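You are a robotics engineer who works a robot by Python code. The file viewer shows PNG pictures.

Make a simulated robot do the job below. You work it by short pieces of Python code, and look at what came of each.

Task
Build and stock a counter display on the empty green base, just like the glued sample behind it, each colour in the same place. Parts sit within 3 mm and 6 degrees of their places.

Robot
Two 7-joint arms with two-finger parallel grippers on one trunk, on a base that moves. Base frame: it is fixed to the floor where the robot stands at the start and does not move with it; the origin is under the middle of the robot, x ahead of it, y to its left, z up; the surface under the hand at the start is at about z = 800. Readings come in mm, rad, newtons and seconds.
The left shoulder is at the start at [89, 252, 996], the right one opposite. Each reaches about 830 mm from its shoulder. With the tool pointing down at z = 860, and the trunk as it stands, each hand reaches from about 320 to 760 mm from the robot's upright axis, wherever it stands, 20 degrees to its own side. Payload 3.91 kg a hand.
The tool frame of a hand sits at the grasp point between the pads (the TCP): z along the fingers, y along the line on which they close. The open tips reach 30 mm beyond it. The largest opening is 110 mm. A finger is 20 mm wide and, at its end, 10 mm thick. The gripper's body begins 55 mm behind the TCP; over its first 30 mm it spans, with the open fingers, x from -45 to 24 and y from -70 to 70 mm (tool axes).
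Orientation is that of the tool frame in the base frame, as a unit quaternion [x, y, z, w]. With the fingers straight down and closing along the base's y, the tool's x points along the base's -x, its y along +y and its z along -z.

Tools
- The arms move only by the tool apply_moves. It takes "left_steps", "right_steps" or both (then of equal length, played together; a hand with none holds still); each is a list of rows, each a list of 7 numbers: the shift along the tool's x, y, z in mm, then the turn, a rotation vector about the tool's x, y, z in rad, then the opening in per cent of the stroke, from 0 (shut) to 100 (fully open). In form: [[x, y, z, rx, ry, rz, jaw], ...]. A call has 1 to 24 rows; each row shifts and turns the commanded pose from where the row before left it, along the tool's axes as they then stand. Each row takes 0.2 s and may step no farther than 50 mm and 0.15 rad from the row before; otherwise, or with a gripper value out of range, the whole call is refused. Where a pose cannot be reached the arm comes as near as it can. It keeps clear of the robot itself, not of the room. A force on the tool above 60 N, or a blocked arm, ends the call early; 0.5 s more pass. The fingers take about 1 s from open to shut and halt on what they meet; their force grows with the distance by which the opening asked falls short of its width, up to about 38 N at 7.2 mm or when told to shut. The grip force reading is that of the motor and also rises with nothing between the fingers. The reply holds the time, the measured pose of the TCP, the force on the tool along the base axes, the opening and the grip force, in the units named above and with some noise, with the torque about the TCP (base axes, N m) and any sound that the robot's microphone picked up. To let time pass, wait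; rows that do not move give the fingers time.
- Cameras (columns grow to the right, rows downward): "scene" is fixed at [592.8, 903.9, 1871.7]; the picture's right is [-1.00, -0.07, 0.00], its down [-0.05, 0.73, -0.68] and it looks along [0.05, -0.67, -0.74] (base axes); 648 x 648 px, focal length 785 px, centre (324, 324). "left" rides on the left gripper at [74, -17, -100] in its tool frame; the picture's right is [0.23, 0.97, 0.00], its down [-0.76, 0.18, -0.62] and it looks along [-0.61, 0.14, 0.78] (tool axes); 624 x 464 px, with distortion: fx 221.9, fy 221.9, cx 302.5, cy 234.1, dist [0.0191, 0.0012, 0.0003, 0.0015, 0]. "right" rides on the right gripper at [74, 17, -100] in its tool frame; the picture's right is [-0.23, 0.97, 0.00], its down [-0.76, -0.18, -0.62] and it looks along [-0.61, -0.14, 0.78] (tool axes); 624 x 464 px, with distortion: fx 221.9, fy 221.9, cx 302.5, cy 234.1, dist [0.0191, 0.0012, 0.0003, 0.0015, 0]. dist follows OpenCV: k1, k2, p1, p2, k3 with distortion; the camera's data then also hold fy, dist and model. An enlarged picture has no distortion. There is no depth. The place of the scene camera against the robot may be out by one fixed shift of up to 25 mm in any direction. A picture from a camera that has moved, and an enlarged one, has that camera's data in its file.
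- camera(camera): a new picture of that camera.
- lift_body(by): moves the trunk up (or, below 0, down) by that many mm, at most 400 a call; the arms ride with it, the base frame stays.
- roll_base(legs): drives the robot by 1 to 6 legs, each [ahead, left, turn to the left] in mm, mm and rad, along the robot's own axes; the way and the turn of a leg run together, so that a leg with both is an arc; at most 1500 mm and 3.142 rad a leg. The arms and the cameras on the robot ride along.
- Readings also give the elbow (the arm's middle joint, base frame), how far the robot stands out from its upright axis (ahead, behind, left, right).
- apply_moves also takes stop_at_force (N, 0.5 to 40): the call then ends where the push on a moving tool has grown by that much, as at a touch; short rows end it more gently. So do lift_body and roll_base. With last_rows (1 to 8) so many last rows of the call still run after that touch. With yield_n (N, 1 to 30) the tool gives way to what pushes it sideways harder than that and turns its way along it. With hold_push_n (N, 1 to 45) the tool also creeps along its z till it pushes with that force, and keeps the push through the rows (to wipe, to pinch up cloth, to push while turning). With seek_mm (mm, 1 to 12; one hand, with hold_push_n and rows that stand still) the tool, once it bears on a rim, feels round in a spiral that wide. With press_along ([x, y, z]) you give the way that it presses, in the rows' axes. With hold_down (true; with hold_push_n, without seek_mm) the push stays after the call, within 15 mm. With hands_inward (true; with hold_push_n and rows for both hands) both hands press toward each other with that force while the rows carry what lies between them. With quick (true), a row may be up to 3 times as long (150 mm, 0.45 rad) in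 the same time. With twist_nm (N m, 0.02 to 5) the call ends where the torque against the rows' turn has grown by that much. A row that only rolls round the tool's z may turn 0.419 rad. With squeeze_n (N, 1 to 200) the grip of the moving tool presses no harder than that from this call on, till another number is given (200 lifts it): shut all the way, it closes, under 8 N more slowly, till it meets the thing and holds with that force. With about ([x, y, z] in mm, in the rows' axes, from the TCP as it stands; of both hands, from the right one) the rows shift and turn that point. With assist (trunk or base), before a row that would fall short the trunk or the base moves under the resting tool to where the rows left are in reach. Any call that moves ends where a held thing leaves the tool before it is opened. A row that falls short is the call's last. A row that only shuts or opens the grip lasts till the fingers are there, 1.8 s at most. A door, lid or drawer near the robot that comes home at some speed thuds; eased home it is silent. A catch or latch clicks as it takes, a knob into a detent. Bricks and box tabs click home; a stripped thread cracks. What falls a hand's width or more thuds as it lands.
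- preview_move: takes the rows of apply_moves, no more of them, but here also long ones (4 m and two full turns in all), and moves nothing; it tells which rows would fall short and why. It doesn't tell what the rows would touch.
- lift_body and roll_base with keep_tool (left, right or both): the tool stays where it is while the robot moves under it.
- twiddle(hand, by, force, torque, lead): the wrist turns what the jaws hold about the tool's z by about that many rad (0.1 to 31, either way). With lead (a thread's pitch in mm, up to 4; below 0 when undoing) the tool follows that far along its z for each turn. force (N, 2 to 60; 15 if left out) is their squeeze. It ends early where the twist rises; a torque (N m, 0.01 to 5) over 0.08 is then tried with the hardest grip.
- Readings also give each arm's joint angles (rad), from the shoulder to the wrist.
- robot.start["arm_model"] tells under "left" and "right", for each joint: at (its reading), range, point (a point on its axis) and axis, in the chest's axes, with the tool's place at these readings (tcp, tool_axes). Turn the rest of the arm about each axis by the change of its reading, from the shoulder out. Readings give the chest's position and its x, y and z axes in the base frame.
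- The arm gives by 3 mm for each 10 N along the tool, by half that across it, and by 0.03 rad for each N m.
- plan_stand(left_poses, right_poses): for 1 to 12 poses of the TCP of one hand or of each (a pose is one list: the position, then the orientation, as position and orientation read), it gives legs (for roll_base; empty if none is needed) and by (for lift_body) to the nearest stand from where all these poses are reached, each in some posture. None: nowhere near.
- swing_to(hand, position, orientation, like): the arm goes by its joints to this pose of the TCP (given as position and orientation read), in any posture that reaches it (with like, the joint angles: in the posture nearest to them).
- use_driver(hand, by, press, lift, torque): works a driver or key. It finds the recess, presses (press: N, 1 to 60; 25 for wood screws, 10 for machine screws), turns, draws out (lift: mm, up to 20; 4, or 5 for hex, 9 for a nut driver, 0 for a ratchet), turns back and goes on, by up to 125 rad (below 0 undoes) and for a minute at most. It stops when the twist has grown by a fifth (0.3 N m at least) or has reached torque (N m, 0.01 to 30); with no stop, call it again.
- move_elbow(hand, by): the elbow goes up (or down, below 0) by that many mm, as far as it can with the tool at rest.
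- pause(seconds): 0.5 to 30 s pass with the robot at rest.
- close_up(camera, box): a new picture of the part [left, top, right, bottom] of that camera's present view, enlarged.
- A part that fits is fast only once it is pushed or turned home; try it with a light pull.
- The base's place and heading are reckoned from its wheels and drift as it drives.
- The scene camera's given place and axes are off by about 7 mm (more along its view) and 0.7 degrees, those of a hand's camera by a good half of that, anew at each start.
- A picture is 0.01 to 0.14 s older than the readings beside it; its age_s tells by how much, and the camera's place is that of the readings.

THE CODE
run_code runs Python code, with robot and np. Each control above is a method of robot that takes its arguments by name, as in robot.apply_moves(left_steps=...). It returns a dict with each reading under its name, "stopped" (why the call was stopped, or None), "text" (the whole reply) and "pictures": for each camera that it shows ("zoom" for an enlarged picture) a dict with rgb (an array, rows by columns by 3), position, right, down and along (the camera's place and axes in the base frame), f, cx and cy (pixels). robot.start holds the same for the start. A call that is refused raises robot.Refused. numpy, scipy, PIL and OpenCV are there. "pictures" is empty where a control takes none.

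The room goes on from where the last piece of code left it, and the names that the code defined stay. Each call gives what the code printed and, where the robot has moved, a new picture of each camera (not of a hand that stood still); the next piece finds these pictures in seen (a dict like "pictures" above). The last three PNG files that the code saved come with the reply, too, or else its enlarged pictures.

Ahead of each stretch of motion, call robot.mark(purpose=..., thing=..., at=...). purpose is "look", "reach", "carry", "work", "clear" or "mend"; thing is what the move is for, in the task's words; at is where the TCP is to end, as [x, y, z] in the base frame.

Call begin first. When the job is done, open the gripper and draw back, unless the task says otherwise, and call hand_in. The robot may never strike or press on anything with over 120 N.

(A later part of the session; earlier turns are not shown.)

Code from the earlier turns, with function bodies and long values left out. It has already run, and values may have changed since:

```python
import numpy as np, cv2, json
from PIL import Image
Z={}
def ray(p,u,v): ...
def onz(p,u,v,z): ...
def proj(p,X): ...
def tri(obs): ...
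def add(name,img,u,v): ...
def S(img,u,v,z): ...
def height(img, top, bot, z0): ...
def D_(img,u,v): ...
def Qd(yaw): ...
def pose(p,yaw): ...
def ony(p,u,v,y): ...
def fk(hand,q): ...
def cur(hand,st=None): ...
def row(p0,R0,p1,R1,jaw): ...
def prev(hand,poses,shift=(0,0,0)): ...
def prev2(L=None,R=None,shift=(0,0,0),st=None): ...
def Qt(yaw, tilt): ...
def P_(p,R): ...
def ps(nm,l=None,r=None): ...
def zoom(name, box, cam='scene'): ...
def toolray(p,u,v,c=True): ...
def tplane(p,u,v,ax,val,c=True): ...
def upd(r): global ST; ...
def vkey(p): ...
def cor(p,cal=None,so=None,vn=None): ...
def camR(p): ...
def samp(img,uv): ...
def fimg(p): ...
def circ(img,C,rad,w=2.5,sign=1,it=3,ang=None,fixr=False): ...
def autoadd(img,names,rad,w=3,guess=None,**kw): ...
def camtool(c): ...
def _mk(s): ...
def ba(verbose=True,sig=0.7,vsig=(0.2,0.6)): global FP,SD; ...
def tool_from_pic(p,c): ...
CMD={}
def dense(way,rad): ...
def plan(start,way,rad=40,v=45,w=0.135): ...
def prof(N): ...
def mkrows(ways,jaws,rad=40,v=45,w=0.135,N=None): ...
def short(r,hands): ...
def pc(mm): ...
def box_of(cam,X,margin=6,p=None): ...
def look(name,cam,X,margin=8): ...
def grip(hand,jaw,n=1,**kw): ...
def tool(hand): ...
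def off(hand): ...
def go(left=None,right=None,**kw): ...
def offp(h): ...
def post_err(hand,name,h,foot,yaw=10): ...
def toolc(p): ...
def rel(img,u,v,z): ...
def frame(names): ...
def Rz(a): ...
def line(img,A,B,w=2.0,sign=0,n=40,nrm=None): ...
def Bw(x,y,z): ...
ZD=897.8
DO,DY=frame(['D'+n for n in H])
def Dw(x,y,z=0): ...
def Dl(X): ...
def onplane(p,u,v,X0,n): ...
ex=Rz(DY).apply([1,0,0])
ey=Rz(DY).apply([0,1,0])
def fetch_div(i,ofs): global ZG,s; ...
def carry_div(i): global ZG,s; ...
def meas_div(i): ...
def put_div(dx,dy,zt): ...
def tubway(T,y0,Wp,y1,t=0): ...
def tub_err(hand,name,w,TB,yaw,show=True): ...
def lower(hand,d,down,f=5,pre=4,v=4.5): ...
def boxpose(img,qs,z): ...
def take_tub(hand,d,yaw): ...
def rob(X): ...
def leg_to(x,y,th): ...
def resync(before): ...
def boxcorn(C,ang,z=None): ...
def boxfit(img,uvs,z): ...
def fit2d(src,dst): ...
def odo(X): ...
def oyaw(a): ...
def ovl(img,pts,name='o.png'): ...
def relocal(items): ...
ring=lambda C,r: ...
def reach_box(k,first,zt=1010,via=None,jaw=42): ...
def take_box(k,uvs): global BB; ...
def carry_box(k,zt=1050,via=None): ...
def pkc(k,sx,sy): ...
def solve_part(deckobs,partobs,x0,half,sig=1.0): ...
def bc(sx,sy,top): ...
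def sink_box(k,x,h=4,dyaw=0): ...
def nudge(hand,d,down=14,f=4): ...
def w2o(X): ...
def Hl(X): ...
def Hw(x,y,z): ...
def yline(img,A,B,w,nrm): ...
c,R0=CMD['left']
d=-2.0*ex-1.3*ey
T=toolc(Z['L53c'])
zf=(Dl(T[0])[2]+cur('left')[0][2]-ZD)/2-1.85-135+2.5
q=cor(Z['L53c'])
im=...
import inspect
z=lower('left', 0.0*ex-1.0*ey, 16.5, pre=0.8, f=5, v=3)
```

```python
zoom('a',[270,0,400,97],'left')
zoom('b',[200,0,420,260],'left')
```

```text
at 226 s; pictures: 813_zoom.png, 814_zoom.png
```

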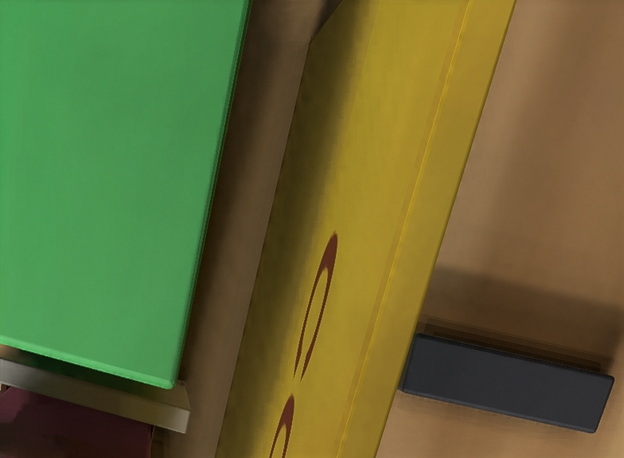

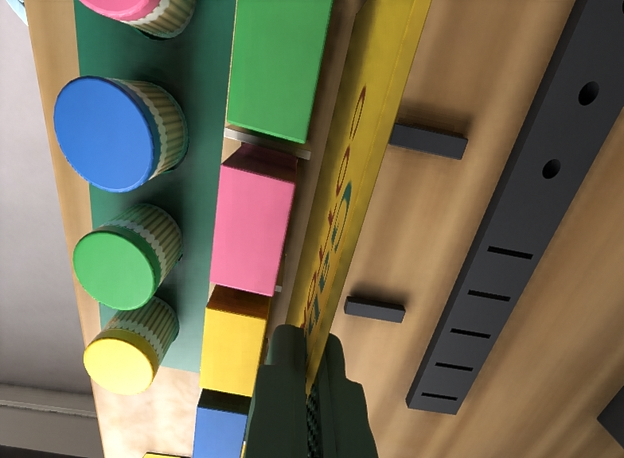

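```python
p0,R0=CMD['left']
print(p0)
tgt=np.array([560,260,1110.])
robot.mark(purpose='clear', thing='header', at=[float(x) for x in tgt])
grip('left',pc(24))
p0,R0=CMD['left']
go(left=[(p0+np.array([0,0,70.]),R0),(tgt,R0)], dry=True)
```

```text
[ 573.27    2.71 1023.92]
t 226.8 stopped=None | left p [ 573.6    2.8 1024.4] dcmd [0.3 0.1 0.5] drot [ 5.  3. -2.] F [0.2, -0.5, -0.3] M [0.0, -0.02, 0.0] w 24.0 g 0.0 ["left joints allow a turn about the tool's z of: [3.491, -2.793]"]
9 rows: every row is in reach
at 227 s; pictures: scene, left
```

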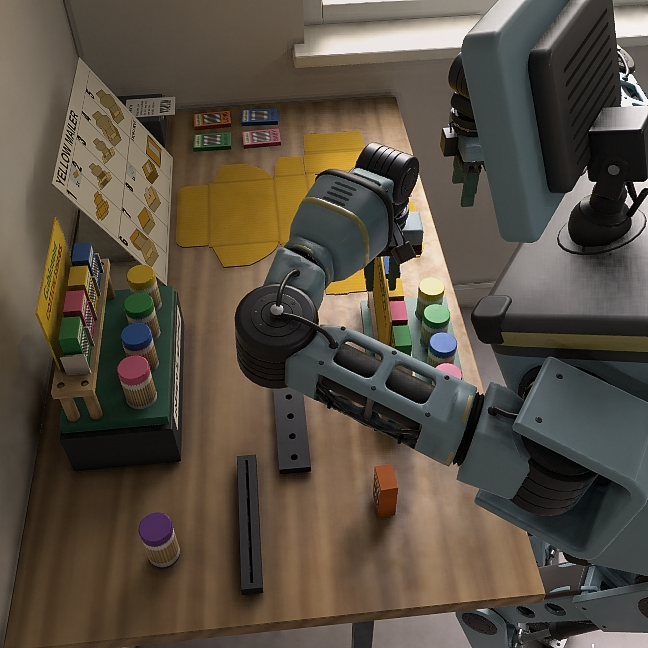

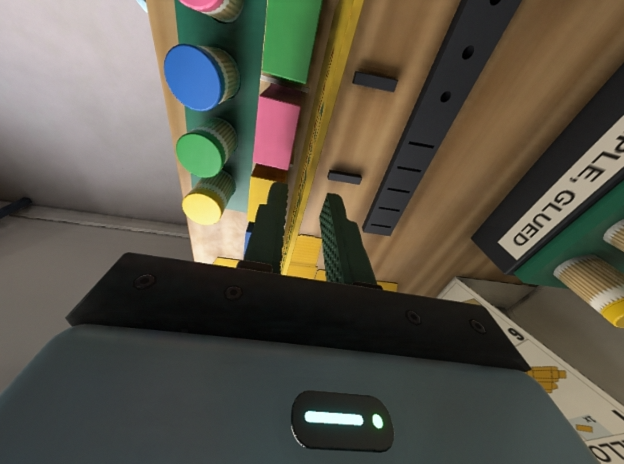

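```python
zoom('a',[240,150,360,280],'left')
zoom('b',[270,0,400,97],'left')
zoom('c',[345,220,455,360],'scene')
```

```text
at 227 s; pictures: 818_zoom.png, 819_zoom.png, 820_zoom.png
```

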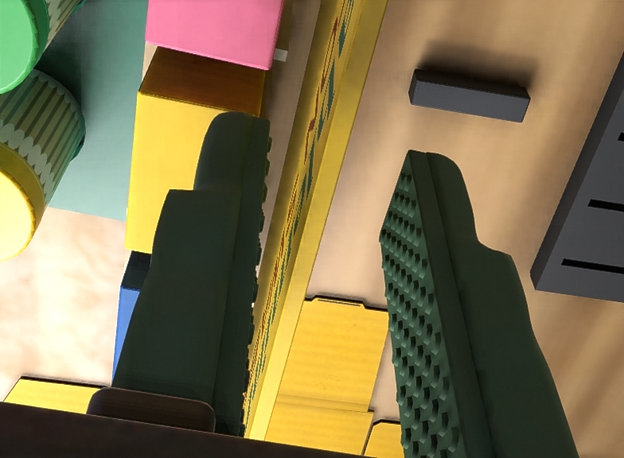

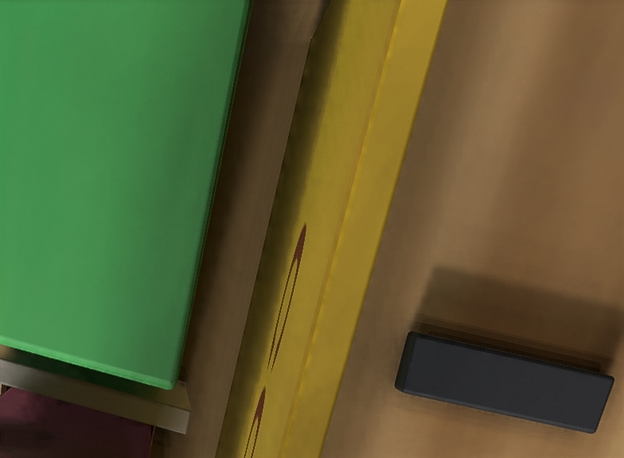

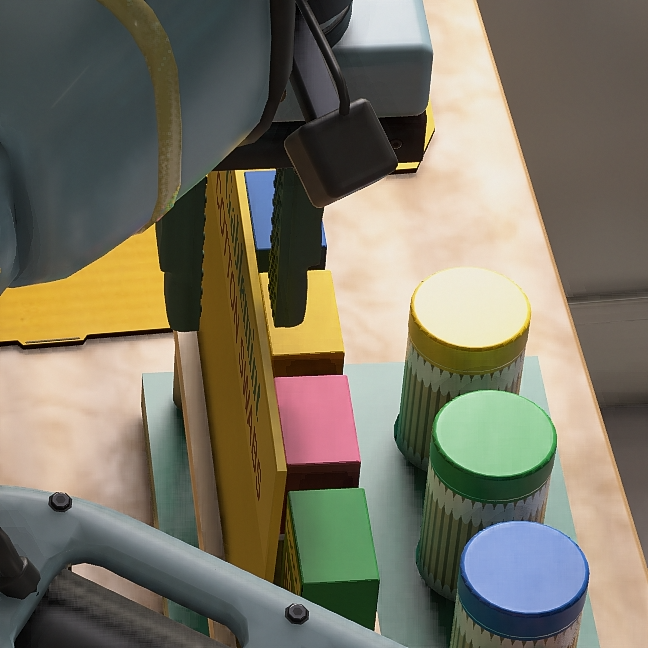

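```python
P=Z['b']
print(P.keys())
def hit(P,u,v,z):
    d=np.array(P['along'])+np.array(P['right'])*(u-P['cx'])/P['f']+np.array(P['down'])*(v-P['cy'])/P['f']
    o=np.array(P['position']); return o+d*(z-o[2])/d[2]
zt=ZD+125
for nm,pts in dict(bf=[(470,0),(340,458)],bb=[(515,0),(376,458)],nf=[(402,0),(280,458)],nb=[(446,0),(320,458)]).items():
    print(nm,[np.round([np.dot(hit(P,u,v,zt)-CMD['left'][0],ex),np.dot(hit(P,u,v,zt)-CMD['left'][0],ey)],2) for u,v in pts])
for u,v in [(310,45),(218,450)]:
    X=hit(P,u,v,ZD); print('foot',np.round([np.dot(X-CMD['left'][0],ex),np.dot(X-CMD['left'][0],ey)],2))
```

```text
dict_keys(['position', 'right', 'down', 'along', 'f', 'cx', 'cy', 'age_s', 'rgb', 'cam', 'stand', 'tool', 'jaw'])
bf [array([ 0.83, 91.62]), array([ 1.36, 64.99])]
bb [array([ 3.71, 92.33]), array([ 4.18, 65.69])]
nf [array([-3.53, 90.55]), array([-3.36, 63.83])]
nb [array([-0.71, 91.24]), array([-0.22, 64.61])]
foot [ -0.05 103.93]
foot [ 0.74 50.49]
at 227 s; pictures: none, as the robot has not moved
```

```python
p0,R0=CMD['left']
go(left=[(p0+np.array([0,0,70.]),R0),(tgt,R0)])
```

```text
t 228.9 stopped=None | left p [ 559.9  259.9 1108.7] dcmd [-0.1 -0.1 -1.3] drot [ 1.  2. -2.] F [0.8, -0.5, -0.1] M [0.01, 0.05, -0.02] w 24.0 g 0.0 ["left joints allow a turn about the tool's z of: [3.665, -0.873]"]
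at 229 s; pictures: scene, left
```

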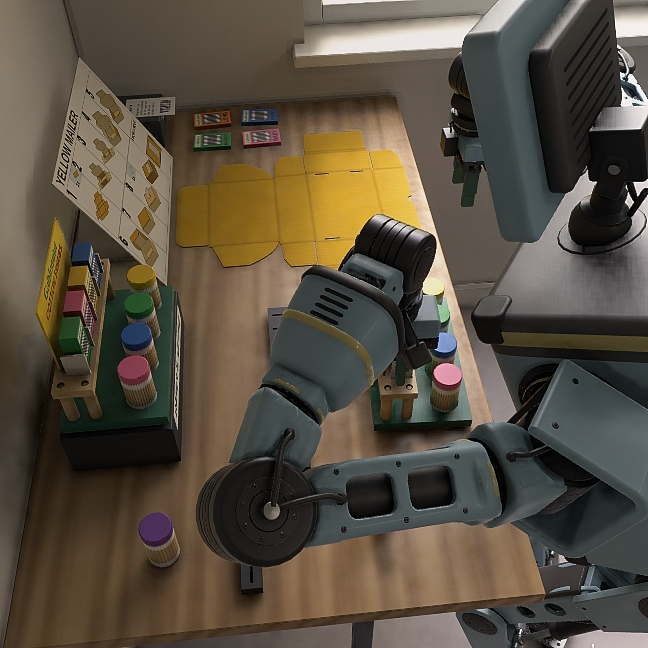

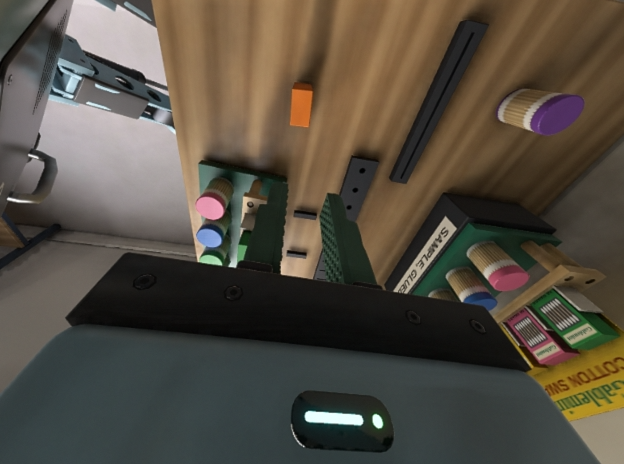

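```python
r=robot.camera(camera='right')
from PIL import Image
Image.fromarray(r['pictures']['right']['rgb']).save('right_now.png')
zoom('a',[350,260,490,440],'scene')
zoom('b',[180,140,320,280],'left')
Image.fromarray(Z['a']['rgb']).save('za.png'); Image.fromarray(Z['b']['rgb']).save('zb.png')
```

```text
at 229 s; pictures: right_now.png, za.png, zb.png
```

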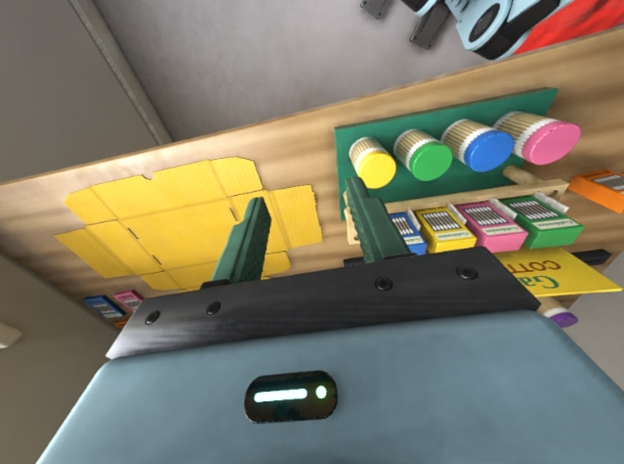

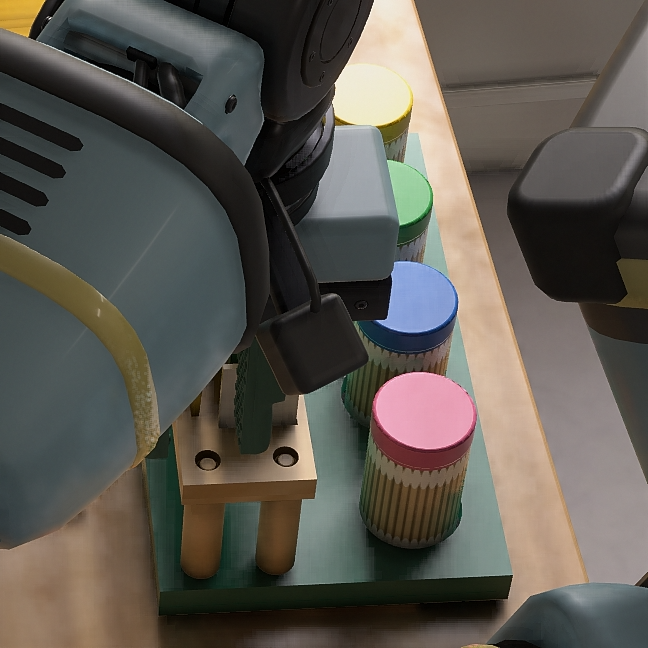

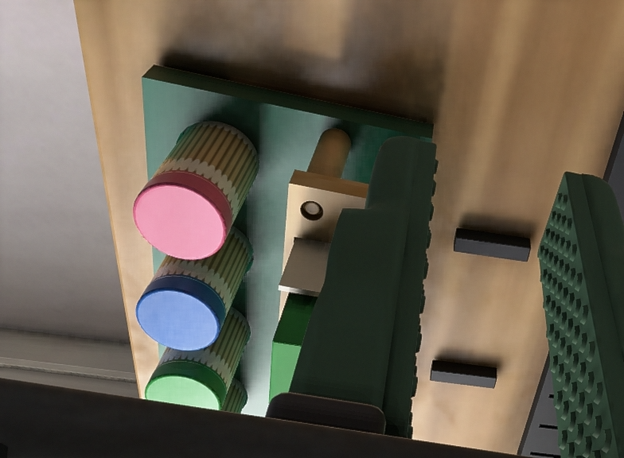

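```python
zoom('a',[320,80,624,310],'right')
zoom('b',[20,210,200,440],'scene')
zoom('c',[440,190,624,328],'right')
Image.fromarray(np.rot90(Z['a']['rgb'],2)).save('za.png'); Image.fromarray(Z['b']['rgb']).save('zb.png'); Image.fromarray(np.rot90(Z['c']['rgb'],2)).save('zc.png')
```

```text
at 229 s; pictures: za.png, zb.png, zc.png
```

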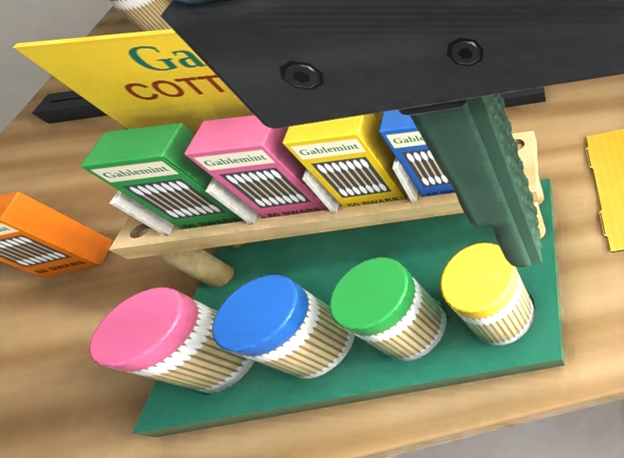

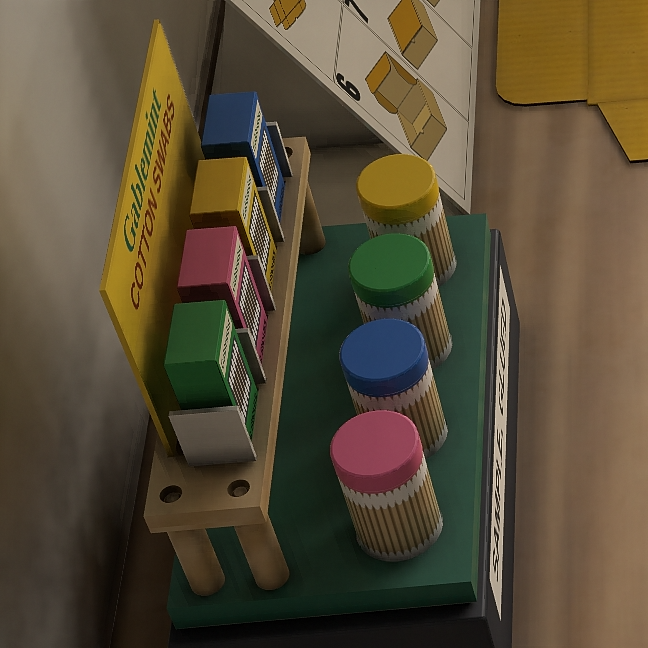

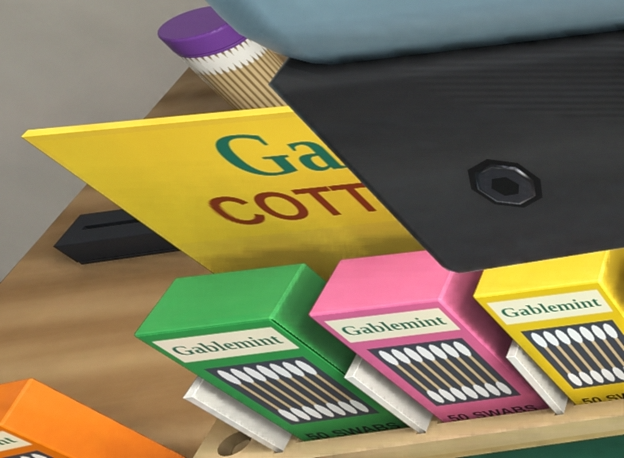

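Request:
hand_in()

```text
Handed in.
```

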